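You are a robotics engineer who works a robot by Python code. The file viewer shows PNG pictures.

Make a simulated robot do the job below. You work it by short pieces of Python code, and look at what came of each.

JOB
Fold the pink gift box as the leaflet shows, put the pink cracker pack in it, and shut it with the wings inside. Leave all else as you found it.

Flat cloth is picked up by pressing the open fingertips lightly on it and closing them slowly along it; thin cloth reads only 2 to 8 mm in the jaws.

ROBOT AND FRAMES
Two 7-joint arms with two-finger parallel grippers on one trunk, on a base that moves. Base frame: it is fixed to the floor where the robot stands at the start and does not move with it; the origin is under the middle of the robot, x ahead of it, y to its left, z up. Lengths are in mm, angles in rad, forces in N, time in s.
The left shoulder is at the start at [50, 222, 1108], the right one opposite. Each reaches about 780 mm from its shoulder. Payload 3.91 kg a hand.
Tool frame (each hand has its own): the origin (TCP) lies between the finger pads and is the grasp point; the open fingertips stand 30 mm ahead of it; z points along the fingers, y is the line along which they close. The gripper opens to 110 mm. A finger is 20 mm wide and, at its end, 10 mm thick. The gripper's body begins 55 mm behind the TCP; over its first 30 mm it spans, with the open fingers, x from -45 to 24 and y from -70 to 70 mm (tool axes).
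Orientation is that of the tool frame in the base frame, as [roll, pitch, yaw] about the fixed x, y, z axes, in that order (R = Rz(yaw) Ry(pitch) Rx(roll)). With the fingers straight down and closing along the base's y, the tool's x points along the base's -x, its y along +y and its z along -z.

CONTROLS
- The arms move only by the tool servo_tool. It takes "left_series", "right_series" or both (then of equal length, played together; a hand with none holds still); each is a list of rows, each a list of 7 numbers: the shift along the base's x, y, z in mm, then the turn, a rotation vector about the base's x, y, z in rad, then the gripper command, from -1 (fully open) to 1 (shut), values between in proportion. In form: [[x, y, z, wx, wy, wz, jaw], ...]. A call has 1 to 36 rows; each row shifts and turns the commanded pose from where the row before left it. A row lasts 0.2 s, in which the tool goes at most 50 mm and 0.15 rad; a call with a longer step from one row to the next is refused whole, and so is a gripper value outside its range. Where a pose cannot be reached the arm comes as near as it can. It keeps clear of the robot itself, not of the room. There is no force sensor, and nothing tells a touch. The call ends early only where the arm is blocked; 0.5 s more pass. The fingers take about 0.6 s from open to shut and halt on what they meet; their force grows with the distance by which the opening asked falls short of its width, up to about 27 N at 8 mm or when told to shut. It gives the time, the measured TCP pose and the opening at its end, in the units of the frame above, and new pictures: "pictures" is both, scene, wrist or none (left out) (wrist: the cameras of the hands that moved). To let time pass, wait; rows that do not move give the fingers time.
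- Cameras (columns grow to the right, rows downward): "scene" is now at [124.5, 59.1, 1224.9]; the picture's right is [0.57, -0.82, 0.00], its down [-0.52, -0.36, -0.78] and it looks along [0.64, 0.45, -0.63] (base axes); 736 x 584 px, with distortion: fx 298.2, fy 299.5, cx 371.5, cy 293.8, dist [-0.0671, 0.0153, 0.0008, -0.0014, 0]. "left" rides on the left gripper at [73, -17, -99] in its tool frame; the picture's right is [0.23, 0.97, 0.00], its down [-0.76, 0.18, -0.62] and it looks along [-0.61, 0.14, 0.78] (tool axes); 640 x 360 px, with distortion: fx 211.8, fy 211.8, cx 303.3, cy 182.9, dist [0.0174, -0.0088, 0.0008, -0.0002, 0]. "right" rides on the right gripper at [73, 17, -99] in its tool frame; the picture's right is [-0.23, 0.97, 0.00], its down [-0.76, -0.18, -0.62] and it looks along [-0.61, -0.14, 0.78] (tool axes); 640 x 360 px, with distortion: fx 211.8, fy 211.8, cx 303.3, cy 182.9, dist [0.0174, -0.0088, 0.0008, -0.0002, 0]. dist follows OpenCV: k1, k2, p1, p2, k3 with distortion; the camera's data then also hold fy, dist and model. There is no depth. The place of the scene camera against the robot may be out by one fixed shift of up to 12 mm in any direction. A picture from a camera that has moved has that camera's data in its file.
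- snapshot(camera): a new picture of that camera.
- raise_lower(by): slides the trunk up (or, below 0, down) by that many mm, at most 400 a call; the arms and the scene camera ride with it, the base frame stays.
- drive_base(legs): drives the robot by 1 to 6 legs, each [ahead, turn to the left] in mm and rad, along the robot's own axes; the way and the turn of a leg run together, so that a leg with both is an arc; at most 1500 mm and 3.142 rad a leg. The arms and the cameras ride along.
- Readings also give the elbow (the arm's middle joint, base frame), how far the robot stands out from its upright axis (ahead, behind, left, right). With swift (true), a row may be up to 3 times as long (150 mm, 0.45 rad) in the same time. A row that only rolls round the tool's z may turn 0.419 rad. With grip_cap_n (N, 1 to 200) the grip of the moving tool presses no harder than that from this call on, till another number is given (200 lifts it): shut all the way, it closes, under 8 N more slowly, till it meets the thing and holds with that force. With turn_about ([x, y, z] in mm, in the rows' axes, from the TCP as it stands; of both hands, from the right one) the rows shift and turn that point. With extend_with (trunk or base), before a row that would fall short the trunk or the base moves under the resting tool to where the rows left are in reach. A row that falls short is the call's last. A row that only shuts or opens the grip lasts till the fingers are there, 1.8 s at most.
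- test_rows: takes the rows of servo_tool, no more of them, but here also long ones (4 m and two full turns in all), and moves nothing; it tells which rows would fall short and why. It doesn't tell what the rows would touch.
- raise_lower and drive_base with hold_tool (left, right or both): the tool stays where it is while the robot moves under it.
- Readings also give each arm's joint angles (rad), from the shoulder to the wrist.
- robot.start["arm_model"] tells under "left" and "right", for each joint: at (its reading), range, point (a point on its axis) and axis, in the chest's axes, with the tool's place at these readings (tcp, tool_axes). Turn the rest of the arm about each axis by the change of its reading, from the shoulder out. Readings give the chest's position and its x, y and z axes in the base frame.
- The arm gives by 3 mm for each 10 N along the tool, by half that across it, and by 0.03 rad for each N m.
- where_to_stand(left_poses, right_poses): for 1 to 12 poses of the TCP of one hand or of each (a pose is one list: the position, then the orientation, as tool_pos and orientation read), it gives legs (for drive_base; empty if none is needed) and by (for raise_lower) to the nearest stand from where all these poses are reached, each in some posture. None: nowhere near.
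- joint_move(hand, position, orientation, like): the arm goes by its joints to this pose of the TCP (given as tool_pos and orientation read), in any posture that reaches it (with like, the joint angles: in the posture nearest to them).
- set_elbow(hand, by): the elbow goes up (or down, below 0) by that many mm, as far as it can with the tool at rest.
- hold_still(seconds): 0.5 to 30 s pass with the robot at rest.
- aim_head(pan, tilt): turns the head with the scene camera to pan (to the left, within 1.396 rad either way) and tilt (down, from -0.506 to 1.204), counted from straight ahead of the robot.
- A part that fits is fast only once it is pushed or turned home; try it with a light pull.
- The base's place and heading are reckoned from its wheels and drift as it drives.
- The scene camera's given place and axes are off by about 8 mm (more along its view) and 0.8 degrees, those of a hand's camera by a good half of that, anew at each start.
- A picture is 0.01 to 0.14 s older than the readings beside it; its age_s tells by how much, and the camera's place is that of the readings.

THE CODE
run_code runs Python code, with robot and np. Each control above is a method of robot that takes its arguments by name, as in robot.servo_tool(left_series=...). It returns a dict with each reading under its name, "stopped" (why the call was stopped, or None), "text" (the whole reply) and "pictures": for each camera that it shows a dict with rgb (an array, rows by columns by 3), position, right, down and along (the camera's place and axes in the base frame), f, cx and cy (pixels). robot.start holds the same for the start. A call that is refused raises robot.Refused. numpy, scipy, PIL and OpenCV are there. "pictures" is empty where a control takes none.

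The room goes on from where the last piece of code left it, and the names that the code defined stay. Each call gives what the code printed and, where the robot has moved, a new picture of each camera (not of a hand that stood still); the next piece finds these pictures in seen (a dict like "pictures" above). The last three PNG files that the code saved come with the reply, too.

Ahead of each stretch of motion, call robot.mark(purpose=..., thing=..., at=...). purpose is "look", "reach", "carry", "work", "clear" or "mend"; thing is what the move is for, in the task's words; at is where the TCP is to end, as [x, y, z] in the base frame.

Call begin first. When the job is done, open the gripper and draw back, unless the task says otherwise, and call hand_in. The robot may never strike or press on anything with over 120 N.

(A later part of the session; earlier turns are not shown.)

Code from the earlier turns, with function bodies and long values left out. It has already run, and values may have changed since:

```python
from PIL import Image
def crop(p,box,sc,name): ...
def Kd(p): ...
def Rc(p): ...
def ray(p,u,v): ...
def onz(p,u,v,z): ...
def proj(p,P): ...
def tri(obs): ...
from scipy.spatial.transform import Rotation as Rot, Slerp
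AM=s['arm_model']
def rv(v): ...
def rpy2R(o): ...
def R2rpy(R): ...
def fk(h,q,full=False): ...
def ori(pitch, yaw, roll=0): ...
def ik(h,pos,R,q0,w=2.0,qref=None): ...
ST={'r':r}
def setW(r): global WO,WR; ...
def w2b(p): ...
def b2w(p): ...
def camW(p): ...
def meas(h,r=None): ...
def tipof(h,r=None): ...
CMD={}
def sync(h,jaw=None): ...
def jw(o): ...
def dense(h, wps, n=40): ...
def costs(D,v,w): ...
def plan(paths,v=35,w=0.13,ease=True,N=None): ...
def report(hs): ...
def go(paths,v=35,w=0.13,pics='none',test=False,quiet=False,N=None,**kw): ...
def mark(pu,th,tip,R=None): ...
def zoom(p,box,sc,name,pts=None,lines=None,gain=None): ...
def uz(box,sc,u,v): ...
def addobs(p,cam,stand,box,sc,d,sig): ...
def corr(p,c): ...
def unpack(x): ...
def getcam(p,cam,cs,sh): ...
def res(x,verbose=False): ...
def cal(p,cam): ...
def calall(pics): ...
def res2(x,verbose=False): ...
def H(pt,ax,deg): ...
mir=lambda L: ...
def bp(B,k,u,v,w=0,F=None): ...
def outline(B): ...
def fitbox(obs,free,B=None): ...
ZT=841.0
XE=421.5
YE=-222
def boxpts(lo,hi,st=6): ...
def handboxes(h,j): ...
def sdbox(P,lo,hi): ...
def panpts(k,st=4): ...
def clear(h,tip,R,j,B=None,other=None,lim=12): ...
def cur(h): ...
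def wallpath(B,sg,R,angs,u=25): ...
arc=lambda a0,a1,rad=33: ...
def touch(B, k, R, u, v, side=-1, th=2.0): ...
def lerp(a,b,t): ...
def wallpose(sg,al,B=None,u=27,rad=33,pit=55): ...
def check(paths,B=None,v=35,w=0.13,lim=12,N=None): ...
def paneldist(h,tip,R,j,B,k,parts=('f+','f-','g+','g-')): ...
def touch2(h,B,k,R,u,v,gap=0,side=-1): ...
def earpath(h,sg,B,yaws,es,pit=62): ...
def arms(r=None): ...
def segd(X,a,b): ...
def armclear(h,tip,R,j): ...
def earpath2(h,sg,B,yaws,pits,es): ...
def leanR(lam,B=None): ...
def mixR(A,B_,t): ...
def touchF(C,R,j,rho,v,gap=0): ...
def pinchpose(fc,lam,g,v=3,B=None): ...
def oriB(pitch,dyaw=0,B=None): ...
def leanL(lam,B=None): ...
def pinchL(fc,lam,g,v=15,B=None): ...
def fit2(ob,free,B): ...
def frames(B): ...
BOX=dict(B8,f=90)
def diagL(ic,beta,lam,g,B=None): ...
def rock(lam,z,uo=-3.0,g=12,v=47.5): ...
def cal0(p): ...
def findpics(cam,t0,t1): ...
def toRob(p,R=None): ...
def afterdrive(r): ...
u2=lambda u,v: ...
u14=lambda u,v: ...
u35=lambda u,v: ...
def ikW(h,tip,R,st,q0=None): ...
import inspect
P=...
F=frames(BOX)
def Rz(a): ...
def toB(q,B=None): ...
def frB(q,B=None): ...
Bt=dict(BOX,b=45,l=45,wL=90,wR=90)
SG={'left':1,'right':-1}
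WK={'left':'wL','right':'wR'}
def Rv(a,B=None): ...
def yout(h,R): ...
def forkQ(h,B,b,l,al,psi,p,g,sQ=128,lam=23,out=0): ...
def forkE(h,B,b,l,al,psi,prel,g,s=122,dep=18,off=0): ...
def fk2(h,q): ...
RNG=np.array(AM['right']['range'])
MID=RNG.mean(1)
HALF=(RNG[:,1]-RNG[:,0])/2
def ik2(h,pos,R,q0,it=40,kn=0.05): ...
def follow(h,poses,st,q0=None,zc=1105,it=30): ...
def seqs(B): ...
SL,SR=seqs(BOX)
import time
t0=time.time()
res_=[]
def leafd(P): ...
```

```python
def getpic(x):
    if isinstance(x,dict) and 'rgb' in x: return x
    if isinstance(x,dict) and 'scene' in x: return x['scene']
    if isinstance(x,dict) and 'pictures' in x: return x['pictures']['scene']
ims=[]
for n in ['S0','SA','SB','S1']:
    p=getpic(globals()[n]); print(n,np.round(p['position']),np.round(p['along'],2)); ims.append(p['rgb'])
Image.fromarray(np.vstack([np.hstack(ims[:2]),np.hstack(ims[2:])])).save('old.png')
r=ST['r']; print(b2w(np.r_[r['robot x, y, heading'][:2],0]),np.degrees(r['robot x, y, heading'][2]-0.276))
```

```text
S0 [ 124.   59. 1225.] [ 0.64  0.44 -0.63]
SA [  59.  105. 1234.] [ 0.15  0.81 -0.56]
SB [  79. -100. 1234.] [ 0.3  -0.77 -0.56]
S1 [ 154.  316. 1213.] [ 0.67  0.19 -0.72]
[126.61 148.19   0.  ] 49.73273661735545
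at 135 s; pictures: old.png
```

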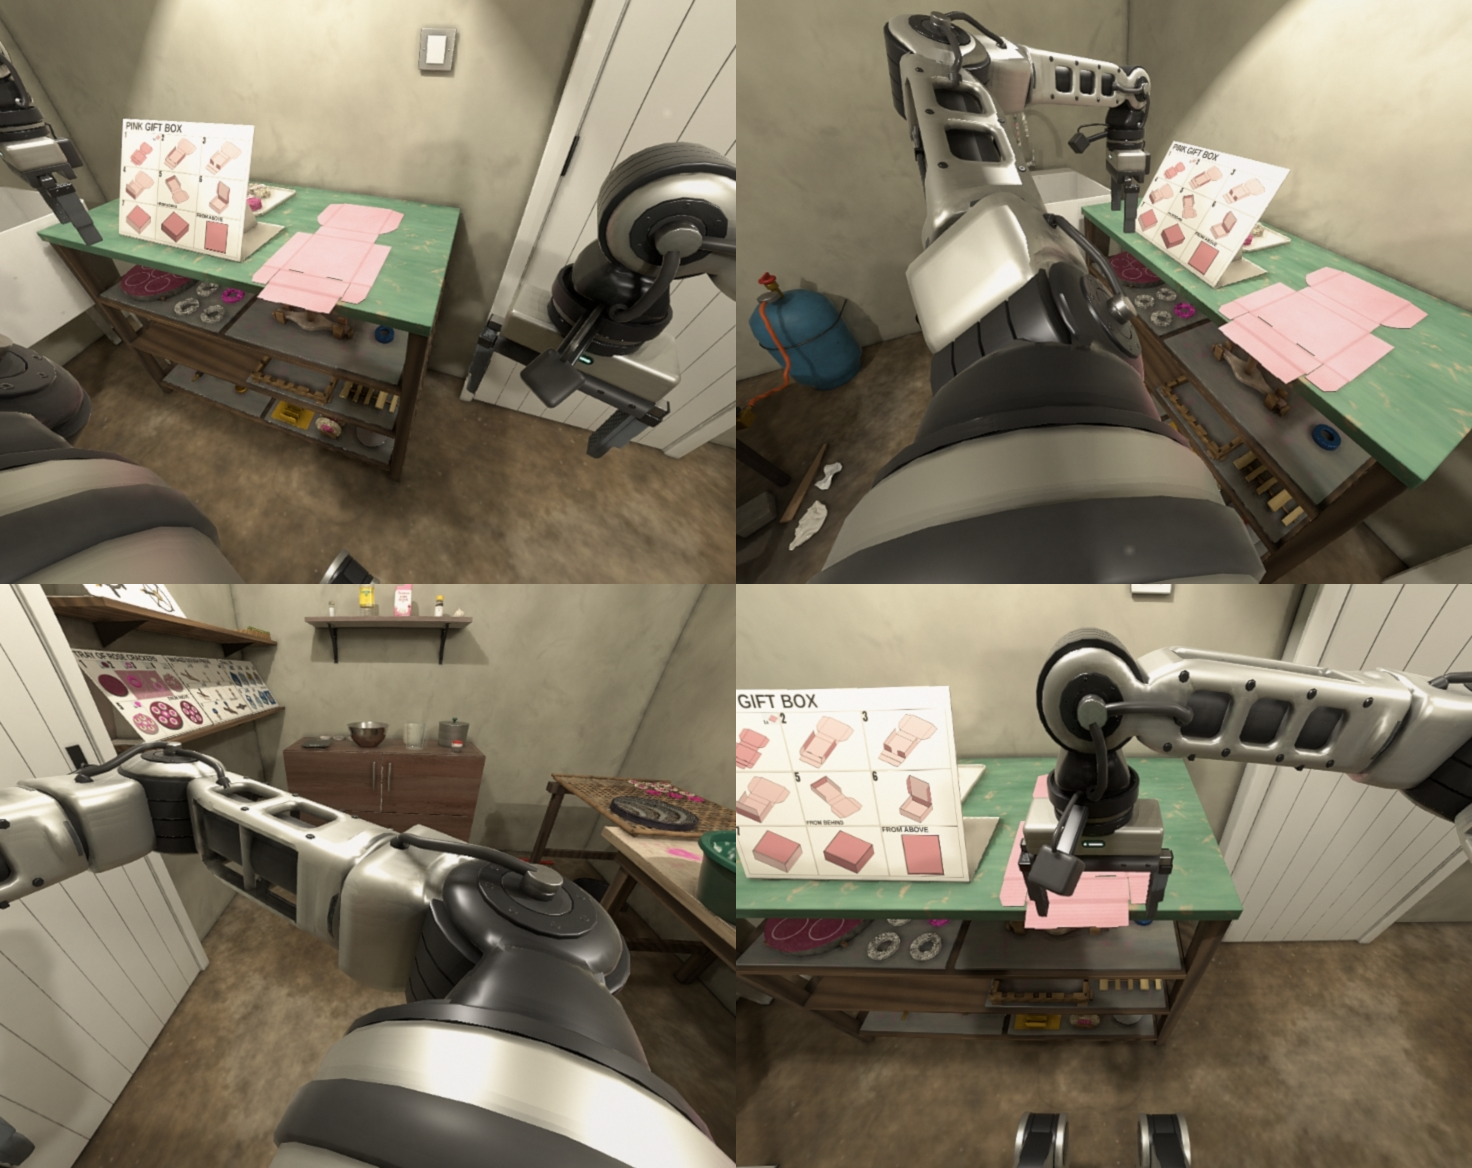

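```python
def forkP(h,B,b,l,al,R,g,sE=128,e=16,off=0,back=0):
    """wing's edge on the outer pad, e from the tip; off opens a gap there; back draws the hand back"""
    Bt=dict(B,b=b,l=l); Bt[WK[h]]=al
    E=bp(Bt,WK[h],222+sE,SG[h]*121.2,-1)
    return (E+(e-back)*R[:,2]-(g/2-off)*yout(h,R),R,jw(g)),Bt
def Rlid(h,B,tot,psi,prel): return Rv(tot-90,B)@oriB(prel,-SG[h]*psi,B)
B0,L0_=54,46
def raisepath(B,n=12,g=20):
    R0=Rlid('right',B,0,68,-42); R1=Rlid('right',B,B0+L0_,48,40)
    out=[]
    for t in np.linspace(0,1,n+1):
        tot=t*(B0+L0_); b=tot*(0.57-0.03*t); 
        R=Rlid('right',B,tot,68-20*min(1,t*1.6),-42+82*t)
        out.append(forkP('right',B,b,tot-b,6*t,R,g,sE=108+20*t,e=22-6*t))
    return out
rp=raisepath(BOX)
for ps_,Bt in rp:
    R=ps_[1]; z=Rz(-BOX['th'])@R[:,2]
    print(np.round(toB(ps_[0])),'pitch %.0f yaw %.0f'%(np.degrees(np.arcsin(-z[2])),np.degrees(np.arctan2(z[1],z[0]))),clear('right',*ps_,Bt,None,12))
def seqs(B):
    c=bp(B,'base',92,0,0); Rp=oriB(58,90,B)
    SR=[('above',(c+[0,0,110],Rp,0)),('place',(c+[0,0,18],Rp,0))]+[('r%d'%i,x[0]) for i,x in enumerate(raisepath(B,4))]
    RL=Rlid('left',B,100,48,40)
    SL=[('hold',(bp(B,'base',100,85,55),oriB(60,-55,B),1)),('pre',forkP('left',B,B0,L0_,0,RL,36,off=9,back=32)[0]),('in',forkP('left',B,B0,L0_,0,RL,20)[0])]
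    for h,S in (('left',SL),('right',SR)):
        S.append(('a26',forkP(h,B,B0,L0_,26,Rlid(h,B,100,24,40),20)[0]))
        S.append(('a66',forkP(h,B,B0,L0_,66,Rlid(h,B,100,24,40),20)[0]))
        S.append(('a103',forkQ(h,B,B0,L0_,103,26,30,20)[0]))
        S.append(('t118',forkQ(h,B,64,54,103,45,30,60)[0]))
        S.append(('mid',forkQ(h,B,78,60,103,50,32,60)[0]))
        S.append(('end',forkQ(h,B,90,68,103,52,34,60)[0]))
    SR.append(('over',(bp(B,'base',65,-20,125),oriB(45,50,B),1)))
    SR.append(('press',(bp(B,'base',52,-20,56),oriB(45,50,B),1)))
    return SL,SR
SL,SR=seqs(BOX)
for st in [(55,-20,-12)]:
    print('=====',st)
    for h,S in (('left',SL),('right',SR)):
        f=follow(h,[s_[1] for s_ in S],st,it=30)
        for (n,ps_),x in zip(S,f):
            print(h[0],n.ljust(6),np.round(toB(ps_[0])),np.round(x[0],2),'e%.1f'%x[1],'elb',np.round(x[2][3]),'wr',np.round(x[2][5]),leafd(x[2]) if h=='left' else '')
res_=[]
for xc in (25,45,65):
  for yc in (-60,-25,10):
    for ps in (-16,-10,-4):
        o=[]
        for h,S in (('left',SL),('right',SR)):
            f=follow(h,[s_[1] for s_ in S],(xc,yc,ps),it=20)
            m=[min(np.r_[x[3][:3],x[3][4:],RNG[3,1]-x[0][3],(x[0][3]-0.3)*0.7])-x[1]/50 for x in f]; i=int(np.argmin(m))
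            o+= [round(float(m[i]),2),S[i][0],int(np.argmin(f[i][3]))+1]
        res_.append((min(o[0],o[3]),xc,yc,ps,o))
for r_ in sorted(res_,key=lambda x:-x[0])[:10]: print(r_)
```

```text
[ 345. -102.    2.] pitch 16 yaw 46 {'f+:wR': -1.0, 'f-:wR': 9.0, 'g+:wR': -1.0}
[ 342. -101.   23.] pitch 15 yaw 50 {'f+:wR': -1.0, 'f-:wR': 8.0, 'g+:wR': -1.0}
[ 338. -100.   43.] pitch 15 yaw 54 {'f+:wR': -1.0, 'f-:wR': 6.8, 'g+:wR': -1.0}
[ 330. -100.   62.] pitch 15 yaw 57 {'f+:wR': -1.0, 'f-:wR': 5.9, 'g+:wR': -1.0}
[ 320. -100.   80.] pitch 17 yaw 59 {'f+:wR': -1.0, 'f-:wR': 5.3, 'g+:wR': 0.2}
[ 308. -100.   97.] pitch 20 yaw 59 {'f+:wR': -1.0, 'f-:wR': 4.7, 'g+:wR': 2.0}
[ 294. -100.  112.] pitch 22 yaw 59 {'f+:wR': -1.0, 'f-:wR': 4.5, 'g+:wR': 3.8}
[ 279. -101.  125.] pitch 25 yaw 57 {'f+:wR': -1.0, 'f-:wR': 3.2, 'g+:wR': 3.4}
[ 261. -101.  136.] pitch 27 yaw 55 {'f-:l': 11.4, 'f+:wR': -1.0, 'f-:wR': 2.7, 'g+:wR': 2.5}
[ 242. -102.  145.] pitch 29 yaw 53 {'f-:l': 11.5, 'f+:wR': -1.0, 'f-:wR': 3.0, 'g+:wR': 1.5}
[ 221. -103.  151.] pitch 31 yaw 51 {'f-:l': 11.9, 'f+:wR': -1.0, 'f-:wR': 3.6, 'g+:wR': 0.5}
[ 200. -104.  155.] pitch 32 yaw 47 {'f+:wR': -1.0, 'f-:wR': 3.9, 'g+:wR': -0.5}
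[ 179. -105.  155.] pitch 33 yaw 43 {'f+:wR': -1.0, 'f-:wR': 4.5, 'g+:wR': -1.0}
===== (55, -20, -12)
l hold   [100.  85.  55.] [ 1.39  0.87 -1.39  1.75 -1.59  1.12 -0.18] e0.0 elb [ 395.  355. 1072.] wr [ 549.  111. 1088.] 109
l pre    [164. 124. 173.] [ 1.31  1.01 -1.12  1.72 -1.52  0.83 -0.34] e0.0 elb [ 367.  388. 1068.] wr [ 561.  185. 1135.] 86
l in     [183. 105. 156.] [ 1.29  0.92 -1.14  1.66 -1.57  0.8  -0.33] e0.0 elb [ 382.  369. 1060.] wr [ 574.  161. 1118.] 83
l a26    [172. 103. 154.] [ 1.2   0.92 -1.1   1.94 -2.28  0.92  0.56] e0.0 elb [ 378.  369. 1043.] wr [ 508.  119. 1109.] 136
l a66    [152.  84. 150.] [ 1.17  0.9  -1.08  2.03 -2.36  0.99  0.65] e0.0 elb [ 379.  365. 1036.] wr [ 484.  106. 1105.] 150
l a103   [148.  70. 153.] [ 1.14  0.89 -1.05  2.02 -2.3   0.94  0.63] e0.0 elb [ 379.  364. 1031.] wr [ 485.  106. 1106.] 149
l t118   [ 90.  59. 138.] [ 1.04  1.05 -1.    2.1  -1.87  0.74  0.14] e0.0 elb [ 344.  402. 1033.] wr [ 475.  151. 1090.] 146
l mid    [ 47.  61. 108.] [ 0.9   1.15 -0.95  2.19 -1.79  0.71  0.01] e0.0 elb [ 317.  422. 1029.] wr [ 450.  169. 1067.] 148
l end    [19. 62. 68.] [ 0.72  1.18 -0.9   2.24 -1.84  0.67 -0.05] e0.0 elb [ 297.  431. 1018.] wr [ 432.  176. 1033.] 143
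r above  [ 92.  -0. 110.] [ 1.6   0.35 -1.49  1.42 -1.32  1.15 -0.47] e0.0 elb [ 320. -389. 1113.] wr [ 522. -185. 1139.] 
r place  [92. -0. 18.] [ 1.41  0.35 -1.52  1.41 -1.45  1.04 -0.52] e0.0 elb [ 317. -388. 1059.] wr [ 522. -185. 1047.] 
r r0     [ 345. -102.    2.] [ 1.08  0.22 -1.06  0.57 -0.81  0.44 -0.14] e0.0 elb [ 306. -350.  975.] wr [ 586. -346.  906.] 
r r1     [ 330. -100.   62.] [ 1.17  0.29 -1.06  0.62 -0.84  0.67 -0.43] e0.0 elb [ 309. -370. 1001.] wr [ 595. -372.  963.] 
r r2     [ 294. -100.  112.] [ 1.27  0.48 -1.21  1.02 -1.12  0.64 -0.29] e0.0 elb [ 289. -421. 1032.] wr [ 572. -362. 1038.] 
r r3     [ 242. -102.  145.] [ 1.37  0.65 -1.3   1.44 -1.59  0.64  0.04] e0.0 elb [ 262. -460. 1061.] wr [ 517. -329. 1094.] 
r r4     [ 179. -105.  155.] [ 1.35  0.74 -1.25  1.83 -2.1   0.86  0.34] e0.0 elb [ 241. -479. 1061.] wr [ 444. -281. 1117.] 
r a26    [ 172. -103.  154.] [ 1.41  0.64 -1.37  1.97 -2.55  1.18  1.05] e0.0 elb [ 267. -457. 1069.] wr [ 414. -212. 1109.] 
r a66    [152. -84. 150.] [ 1.46  0.59 -1.45  2.01 -2.58  1.23  1.15] e0.0 elb [ 278. -447. 1079.] wr [ 401. -188. 1105.] 
r a103   [148. -70. 153.] [ 1.41  0.59 -1.39  2.01 -2.57  1.17  1.15] e0.0 elb [ 277. -446. 1068.] wr [ 402. -188. 1105.] 
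r t118   [ 90. -59. 138.] [ 1.17  0.7  -1.18  2.15 -2.43  1.01  0.76] e0.0 elb [ 239. -468. 1018.] wr [ 369. -221. 1090.] 
r mid    [ 47. -61. 108.] [ 1.    0.74 -1.1   2.26 -2.44  1.03  0.66] e0.0 elb [ 215. -472.  987.] wr [ 339. -224. 1067.] 
r end    [ 19. -62.  68.] [ 0.8   0.73 -1.05  2.31 -2.52  1.04  0.58] e0.0 elb [ 191. -465.  950.] wr [ 319. -220. 1033.] 
r over   [ 65. -20. 125.] [ 1.48  0.55 -1.41  2.02 -2.1   1.09  0.76] e0.0 elb [ 287. -437. 1085.] wr [ 394. -172. 1123.] 
r press  [ 52. -20.  56.] [ 1.27  0.55 -1.43  2.06 -2.33  1.07  0.78] e0.0 elb [ 276. -436. 1029.] wr [ 381. -168. 1054.] 
(0.23, 45, -60, -10, [0.34, 'end', 4, 0.23, 'r0', 4])
(0.22, 25, -60, -4, [0.51, 'end', 4, 0.22, 'end', 4])
(0.2, 25, -25, -4, [0.51, 'end', 4, 0.2, 'end', 4])
(0.19, 65, -60, -16, [0.19, 'end', 4, 0.19, 'r0', 2])
(0.18, 45, -25, -10, [0.34, 'end', 4, 0.18, 'r0', 4])
(0.16, 65, -60, -10, [0.26, 'end', 4, 0.16, 'end', 4])
(0.15, 45, -60, -4, [0.43, 'end', 4, 0.15, 'end', 4])
(0.14, 65, -25, -10, [0.26, 'end', 4, 0.14, 'end', 4])
(0.13, 25, 10, -4, [0.52, 'end', 4, 0.13, 'r0', 4])
(0.13, 65, -25, -16, [0.18, 'end', 4, 0.13, 'r0', 4])
at 135 s; pictures: none, as the robot has not moved
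```

```python
c=bp(BOX,'base',92,0,0); Rp=oriB(58,90)
mark('carry','pink cracker pack',c+[0,0,18],Rp)
r=robot.drive_base(legs=[[-244,0],[0,np.radians(-58.7)],[77,0]])
afterdrive(r)
print(r['text'][:600])
```

```text
[81.6, 242.9, 0.113] [  44.1   -54.18 1104.6 ] -9.453803619658585 None [ 296.17 -526.61  963.57] [463.81  50.68 981.52]
t: 141.0
left_tool_pos: [444.7, 465.3, 1008.1]
left_orientation: [3.139, -0.482, -0.762]
left_opening: 0.0
left_joint angles: [2.059, 1.168, -1.838, 2.234, -1.393, 1.127, 0.188]
left_elbow: [198.0, 746.5, 1163.3]
right_tool_pos: [438.1, -155.0, 989.0]
right_orientation: [3.139, -0.559, 0.646]
right_opening: 57.5
right_joint angles: [1.613, 2.014, -1.433, 2.135, -1.267, 1.216, -0.429]
right_elbow: [76.6, -261.1, 1101.3]
trunk travel left (down, up): [-347.0, 135.0]
robot x, y, heading: [81.6, 242.9, 0.113]
stands out: [433.0, 293.0, 552.0, 555.0]
chest position: [79.5, 240.3, 1104.6]
chest axes
at 141 s; pictures: scene, right, left
```

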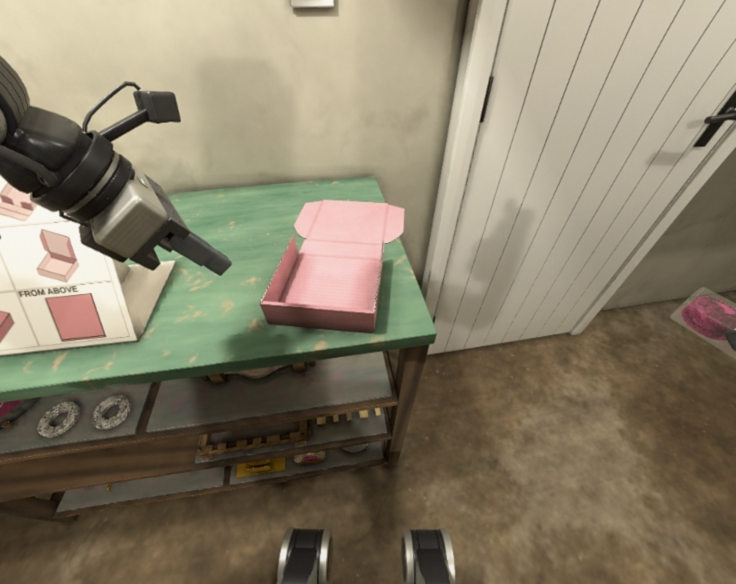

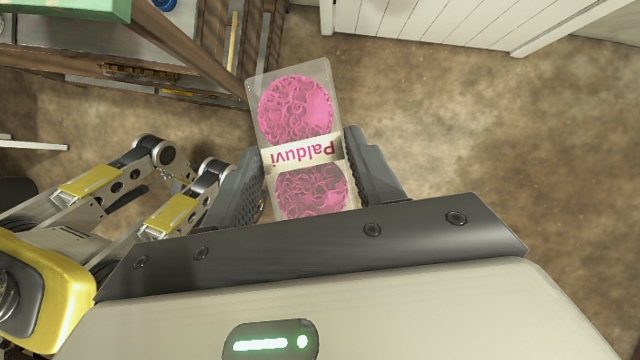

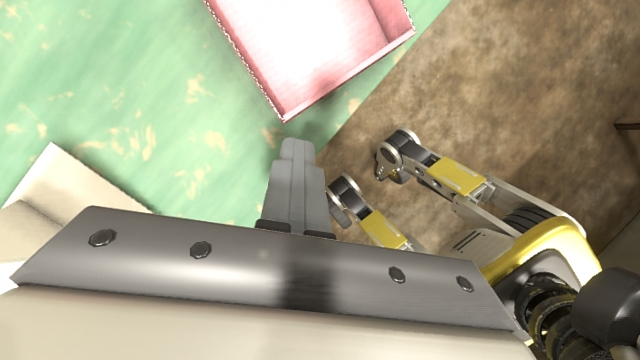

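```python
Vn=calall(seen)
tb=[np.array([[421.5,-222,841],[978,-222,841]]),np.array([[421.5,-222,841],[421.5,300,841]])]
o=outline(BOX); print(type(o),len(o),np.array(o[0]).shape)
zoom(Vn['scene'],(240,170,460,360),5,'a.png',lines=o+tb)
zoom(Vn['scene'],(240,170,460,360),5,'b.png')
zoom(Vn['left'],(180,0,460,170),4,'c.png',lines=o+tb)
```

```text
<class 'list'> 14 (5, 3)
at 141 s; pictures: a.png, b.png, c.png
```

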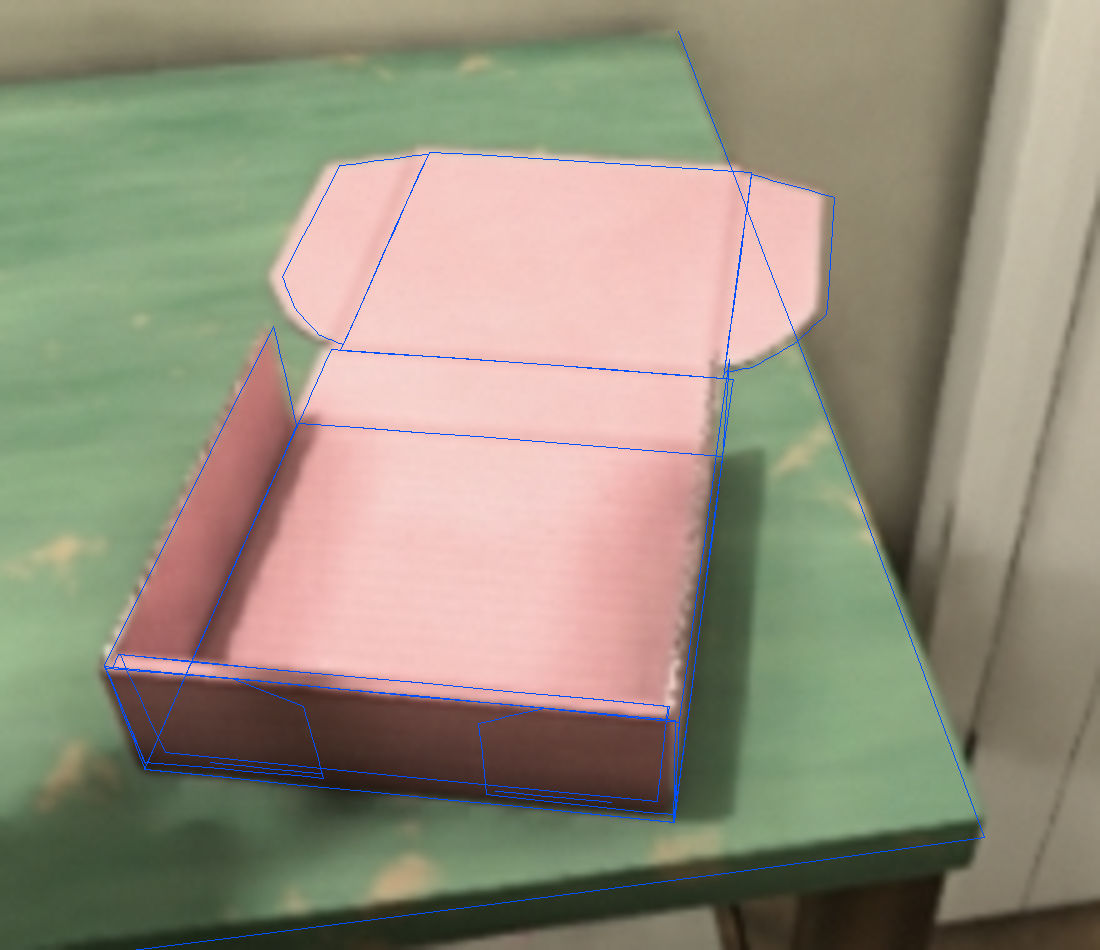

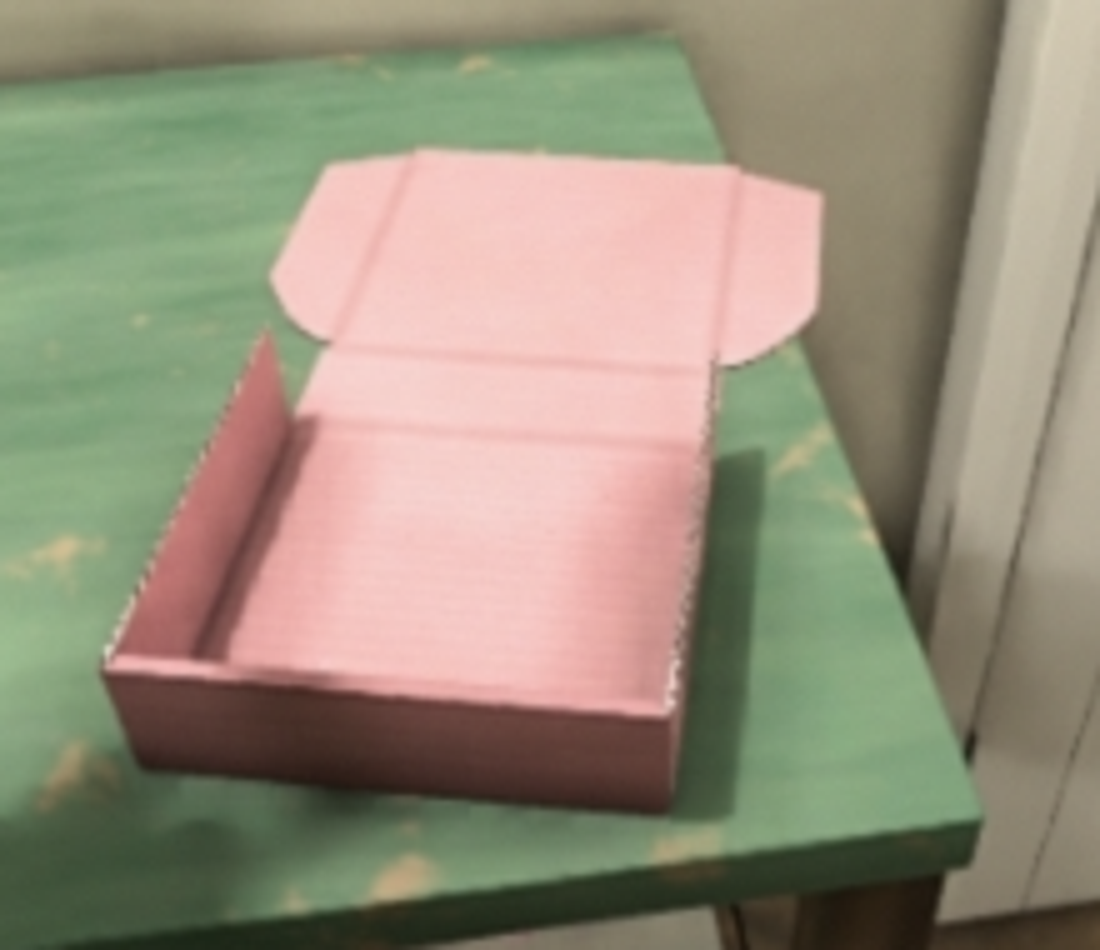

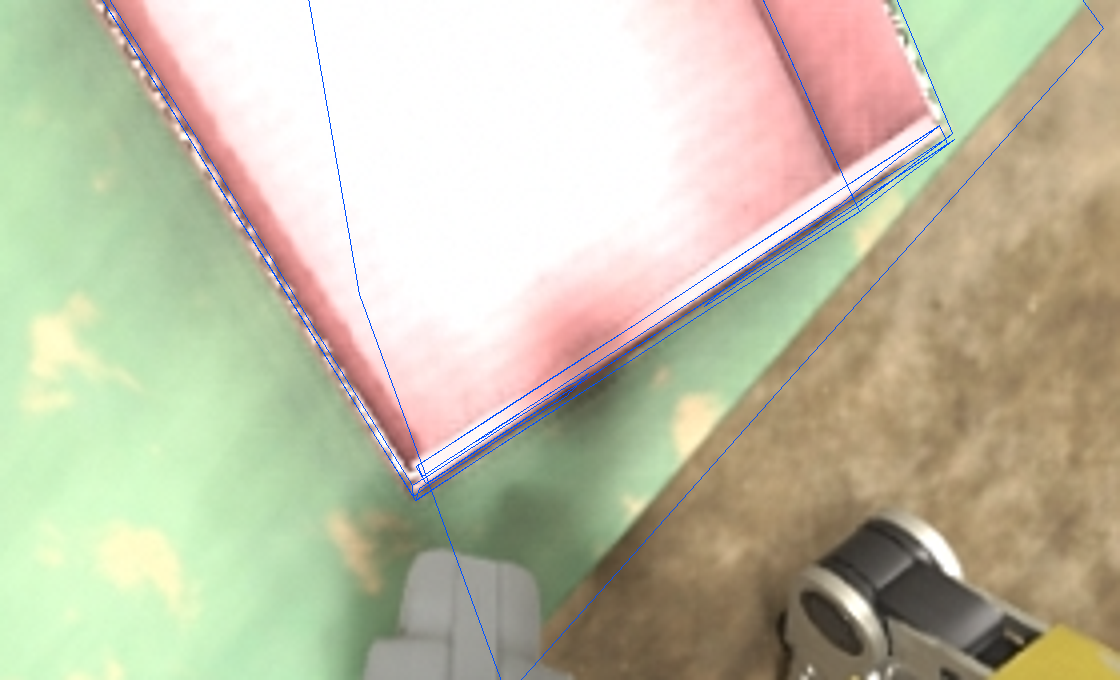

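```python
obs=[(Vn['scene'],(240,170),5,{'lBL':(415,149),'lBR':(739,166),'wL':(328,164),'wR':(823,193),'wL2':(270,277),'wR2':(818,305),'sLB':(266,328),'fTL':(104,671),'fTR':(670,715),'cL':(141,767),'cR':(669,812)}),
     (Vn['left'],(180,0),4,{'fTL':(415,493),'fTR':(944,130)})]
B9=fitbox(obs,['x','y','th'],BOX)
print(B9)
print(onz(Vn['scene'],(240+981/5,170+819/5),841),onz(Vn['scene'],(240+676/5,170+34/5),841))
```

```text
{'x': 467.0, 'y': -46.6, 'th': -15.0} res [ 0.3  0.5 -0.2  0.6 -0.2  0.3 -0.6  0.1  0.2 -0.2 -0.5  0.8 -0.3 -0.4 -0.6 -1.   0.4 -0.4 -0.1 -0.3  0.7  0.1 -0.1 -0.7  0.7  0.7]
{'o': array([466.97, -46.58, 842.3 ]), 'th': np.float64(-15.014069288737037), 'sL': 89, 'sR': 89, 'eL': 90, 'eR': 90, 'f': 90, 't1': -8, 't2': -6, 'b': 0, 'l': 0, 'wL': 0, 'wR': 0, 'rx': 0, 'ry': 0, 'ps': 180}
Traceback (most recent call last):
  File "code104", line 5, in <module>
    print(onz(Vn['scene'],(240+981/5,170+819/5),841),onz(Vn['scene'],(240+676/5,170+34/5),841))
          ~~~^^^^^^^^^^^^^^^^^^^^^^^^^^^^^^^^^^^^^^^
TypeError: onz() missing 1 required positional argument: 'z'
at 141 s; pictures: none, as the robot has not moved
```

```python
BOX=B9
print(onz(Vn['scene'],240+981/5,170+819/5,841),onz(Vn['scene'],240+676/5,170+34/5,841))
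c=bp(BOX,'base',92,0,0); Rp=oriB(58,90)
hd=Rp[:,2]*[1,1,0]; hd/=np.linalg.norm(hd)
tP=c+5*hd; tP[2]=860.5
t0_,R0_=cur('right')[:2]
print(t0_)
P={'right':[(np.array([505,-170,958.]),mixR(R0_,Rp,0.82),None),(np.r_[tP[:2]-[4,10],935],Rp,None),(np.r_[tP[:2],905],Rp,None),(np.r_[tP[:2],872],Rp,None),(tP,Rp,None)]}
check(P,BOX,v=42,lim=12)
go(P,v=42,test=True)
```

```text
[ 427.32 -223.37  841.  ] [ 971.94 -220.98  841.  ]
right
Traceback (most recent call last):
  File "code105", line 8, in <module>
    P={'right':[(np.array([505,-170,958.]),mixR(R0_,Rp,0.82),None),(np.r_[tP[:2]-[4,10],935],Rp,None),(np.r_[tP[:2],905],Rp,None),(np.r_[tP[:2],872],Rp,None),(tP,Rp,None)]}
                                           ~~~~^^^^^^^^^^^^^
  File "code48", line 7, in mixR
    def mixR(A,B_,t): return rv(Rot.from_matrix(B_@A.T).as_rotvec()*np.clip(t,0,1))@A
                                ~~~~~~~~~~~~~~~^^^^^^^^
ValueError: Expected `matrix` to have shape (3, 3) or (N, 3, 3), got (3,)
at 141 s; pictures: none, as the robot has not moved
```

```python
print(cur('right'))
R0_=cur('right')[2]
P={'right':[(np.array([505,-170,958.]),mixR(R0_,Rp,0.82),None),(np.r_[tP[:2]-[4,10],935],Rp,None),(np.r_[tP[:2],905],Rp,None),(np.r_[tP[:2],872],Rp,None),(tP,Rp,None)]}
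check(P,BOX,v=42,lim=12)
go(P,v=42,test=True)
rows,ends,poses=plan(P,42,0.13)
print(np.round(rows['right'],2))
```

```text
('right', array([ 296.17, -526.61,  963.57]), array([[ 0.79,  0.36,  0.5 ],
       [ 0.31, -0.93,  0.19],
       [ 0.53,  0.  , -0.85]]), 1.0)
16 every row is in reach
[[  5.44  19.08  -0.27   0.     0.     0.04   1.  ]
 [ 10.91  38.15  -0.54   0.     0.     0.08   1.  ]
 [ 10.96  38.14  -0.54   0.     0.     0.08   1.  ]
 [ 10.99  38.12  -0.54   0.     0.     0.07   1.  ]
 [ 11.03  38.12  -0.54   0.     0.     0.07   1.  ]
 [ 11.05  38.11  -0.54   0.     0.     0.07   1.  ]
 [ 11.07  38.1   -0.54   0.     0.     0.07   1.  ]
 [ 11.08  38.1   -0.54   0.     0.     0.07   1.  ]
 [ 11.09  38.1   -0.54   0.     0.     0.07   1.  ]
 [ 11.09  38.1   -0.53   0.     0.     0.07   1.  ]
 [ 10.65  38.05  -1.84   0.     0.     0.07   1.  ]
 [  8.48  37.84  -8.4    0.     0.     0.06   1.  ]
 [  8.48  37.85  -8.39   0.     0.     0.06   1.  ]
 [  5.46  27.44 -20.68   0.     0.     0.04   1.  ]
 [  0.53   5.05 -38.8    0.     0.     0.     1.  ]
 [  0.     0.   -19.84   0.     0.     0.     1.  ]]
at 141 s; pictures: scene
```

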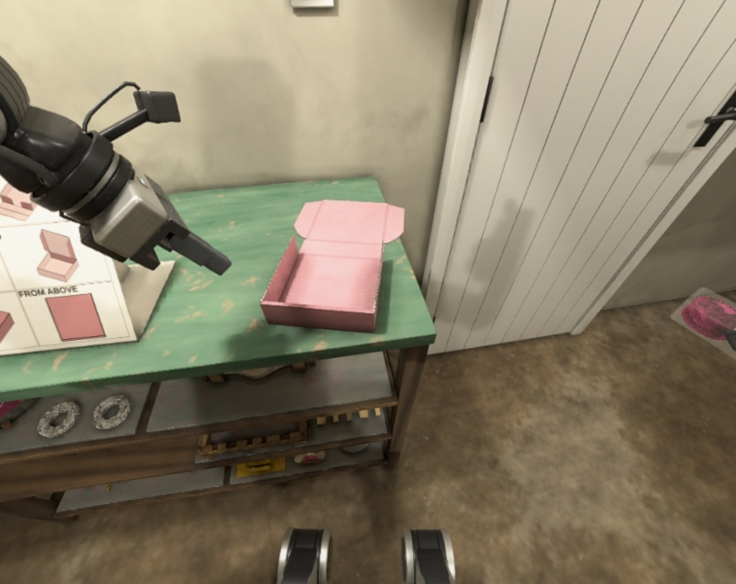

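```python
P={'right':[(np.array([505,-170,958.]),mixR(R0_,Rp,0.82),None),(np.r_[tP[:2]-[4,10],935],Rp,None),(np.r_[tP[:2],912],Rp,None)]}
mark('carry','pink cracker pack',tP,Rp)
go(P,v=42,pics='both')
Vn=calall(ST['r']['pictures'])
zoom(Vn['right'],(0,0,640,360),2,'a.png',lines=outline(BOX))
zoom(Vn['right'],(0,0,640,360),2,'b.png')
```

```text
right tip [558.95 -63.24 912.85] err [1.89 2.34 0.86] rot [-0.02  0.04  0.19] open 57.5 q [1.501, 0.276, -1.487, 1.344, -1.41, 1.112, -0.464]
t 144.6 stopped None
at 145 s; pictures: scene, right, a.png, b.png
```

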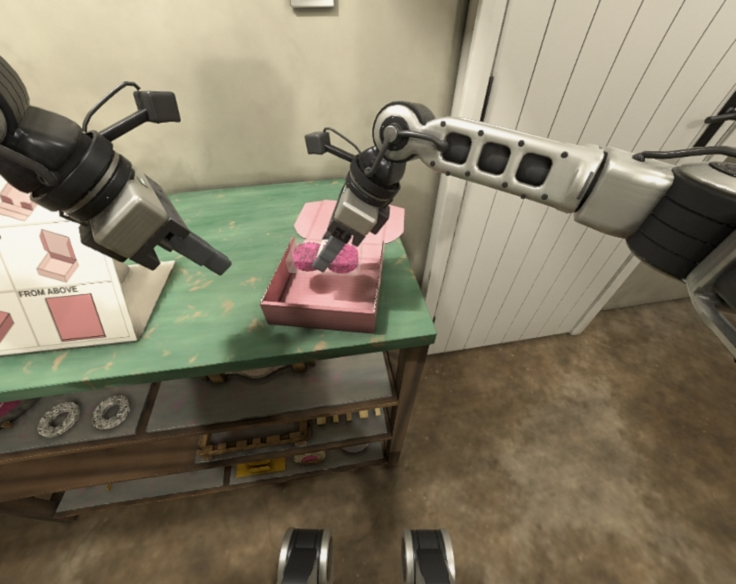

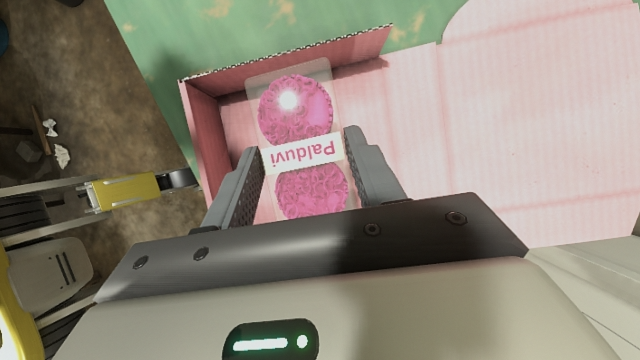

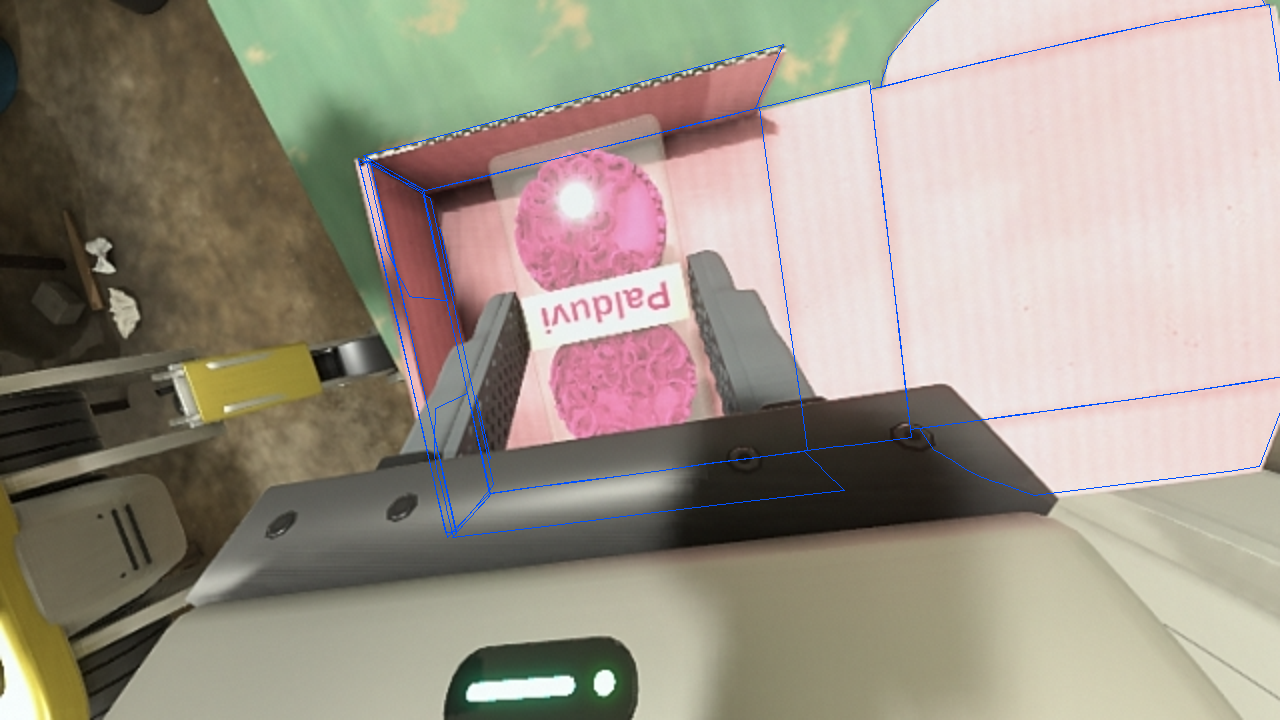

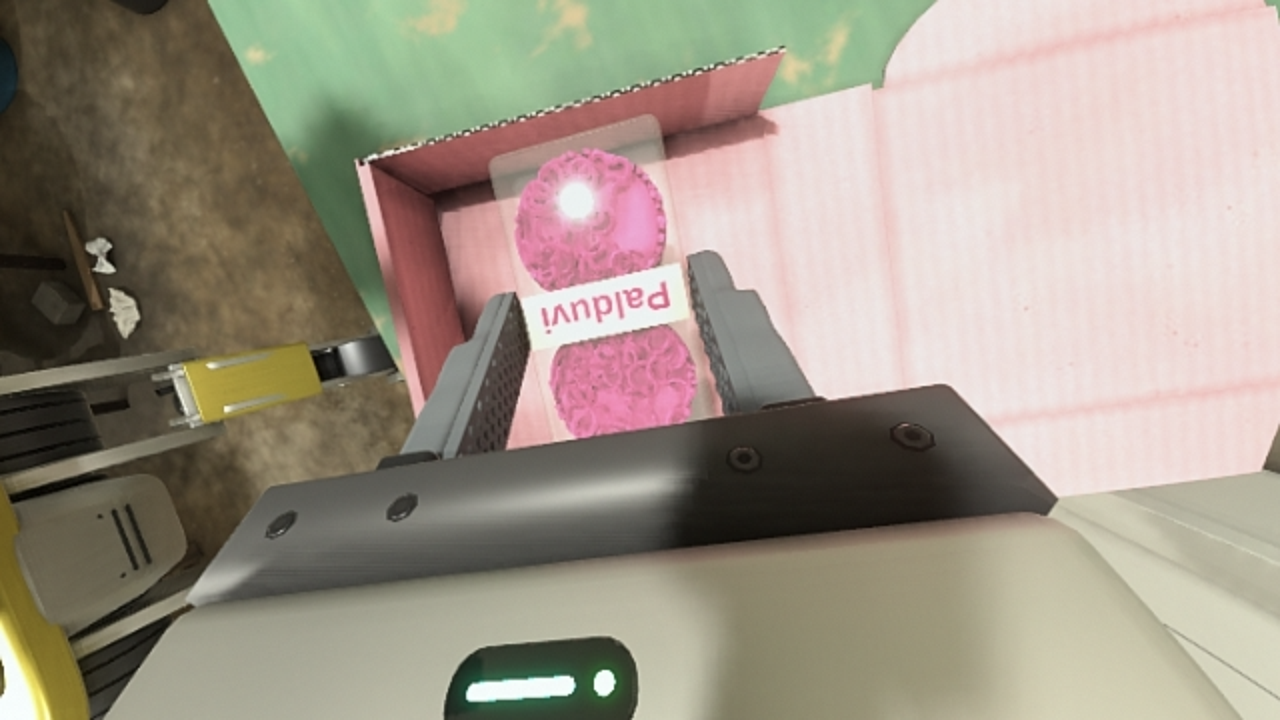

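```python
t=tP-[1.5,2,0.7]
go({'right':[(t,Rp,None)]},v=15,pics='both')
Vn=calall(ST['r']['pictures'])
zoom(Vn['right'],(100,0,560,260),2.6,'a.png')
zoom(Vn['scene'],(240,170,460,360),4,'b.png')
```

```text
right tip [556.05 -67.09 860.71] err [0.4  0.41 0.86] rot [ 0.16 -0.17  0.21] open 57.5 q [1.412, 0.286, -1.527, 1.347, -1.466, 1.03, -0.492]
t 146.1 stopped None
at 146 s; pictures: scene, right, a.png, b.png
```

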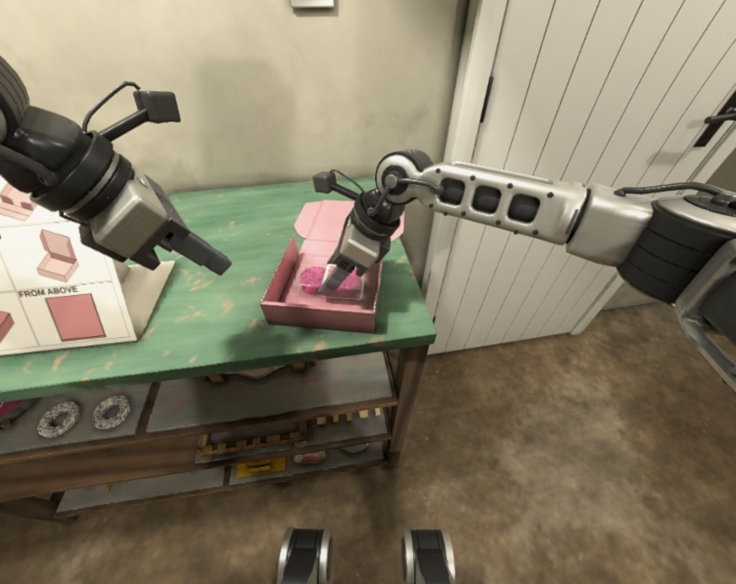

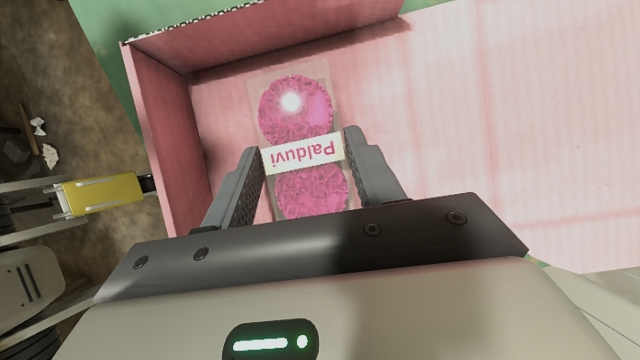

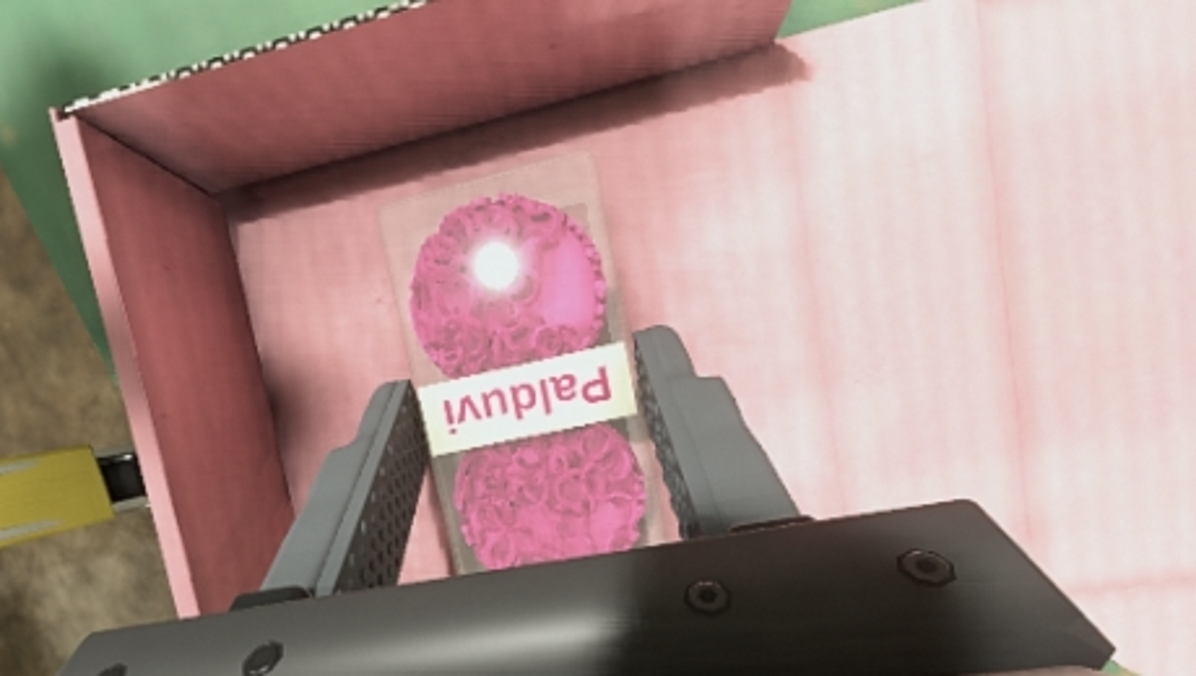

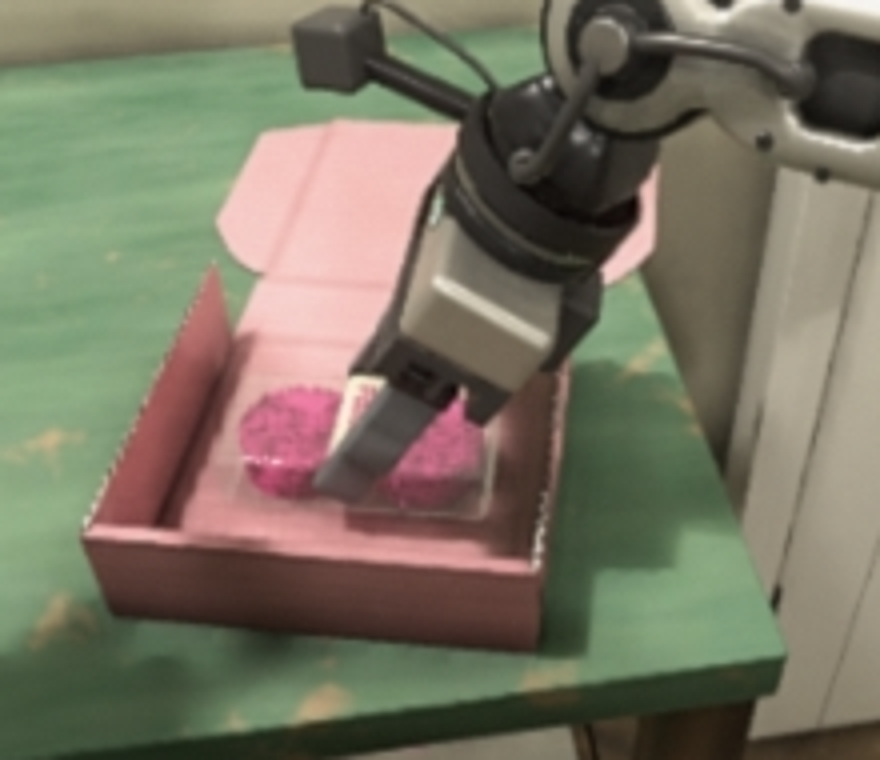

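```python
print(XE,YE,ZT)
XE=426
def raisepath(B,n=12,g=20):
    out=[]
    for t in np.linspace(0,1,n+1):
        tot=t*(B0+L0_); b=tot*(0.57-0.03*t)
        R=Rlid('right',B,tot,66-18*min(1,t*1.6),-44+84*t)
        out.append(forkP('right',B,b,tot-b,6*t,R,g,sE=116+12*t,e=21-5*t+3*np.sin(np.pi*t)))
    return out
Rs=Rlid('right',BOX,0,66,-44)
ent=forkP('right',BOX,0,0,0,Rs,36,sE=116,e=21,off=7)[0]
vhat=Rz(BOX['th'])@[0,1,0]; uhat=Rz(BOX['th'])@[1,0,0]
pre=(ent[0]-36*vhat-8*uhat,Rs,ent[2])
print(np.round(toB(ent[0]),1),clear('right',*ent,BOX,None,25),clear('right',*pre,BOX,None,25))
print(clear('right',*raisepath(BOX)[0][0],BOX,None,25))
Rh=oriB(60,-40)
hc=bp(BOX,'sL',100,131.7,0); print(toB(hc))
hold=hc+10*Rh[:,0]
tnow=cur('right')[1]
up=tnow+[0,0,62]-8*vhat
P1={'right':[(tnow,Rp,jw(76)),(tnow,Rp,jw(76)),(up,Rp,None)]}
check(P1,BOX,lim=10)
save={h:[x.copy() if hasattr(x,'copy') else x for x in CMD[h]] for h in CMD}
CMD['right']=[up-30*Rp[:,2],Rp,jw(76)]
P2={'right':[(frB([190,-95,105]),mixR(Rp,Rs,0.4),jw(60)),(frB([295,-150,62]),mixR(Rp,Rs,0.85),jw(40)),pre],
    'left':[(hold+[0,0,45],Rh,None),(hold+[0,0,8],Rh,None)]}
check(P2,BOX,v=35,lim=14)
print(plan(P2,35,0.13)[0]['right'].__len__())
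CMD.update(save)
```

```text
421.5 -222 841.0
[ 352.6 -102.9    2.9] {'f+:table': 14.4, 'f-:table': 17.8, 'g+:table': 24.5, 'body:table': 23.1, 'f-:l': 18.6, 'f+:wR': 6.0, 'f-:wR': 16.5, 'g+:wR': 6.0, 'g-:wR': 23.4, 'body:wR': 17.5} {'f+:wR': 23.2, 'f-:wR': 17.0}
{'f+:table': 11.7, 'f-:table': 10.3, 'g+:table': 21.8, 'g-:table': 21.5, 'body:table': 23.0, 'f+:l': 21.4, 'f-:l': 14.5, 'f+:wR': -1.0, 'f-:wR': 8.3, 'g+:wR': -1.0, 'g-:wR': 15.2, 'body:wR': 17.5}
[100.    85.32  47.19]
16 left [591.   3. 908.] {'f+:sL': 12.6, 'f-:sL': 12.6}
17 left [591.   3. 902.] {'f+:sL': 7.1, 'f-:sL': 7.0}
17
at 146 s; pictures: none, as the robot has not moved
```

```python
mark('clear','pink cracker pack',up,Rp)
go({'right':[(tnow,Rp,jw(76))]},N=2,grip_cap_n=200,quiet=True)
go({'right':[(up,Rp,None)]},v=26,pics='wrist')
Vup=calall(ST['r']['pictures'])
zoom(Vup['right'],(0,0,640,360),2,'a.png',lines=outline(BOX))
go(P2,v=35,test=True)
```

```text
right tip [552.09 -76.42 922.48] err [-1.5  -1.13  0.66] rot [ 0.04 -0.19  0.18] open 76.4 q [1.511, 0.323, -1.47, 1.4, -1.408, 1.127, -0.45]
t 148.1 stopped None
17 every row is in reach
at 148 s; pictures: scene, right, a.png
```

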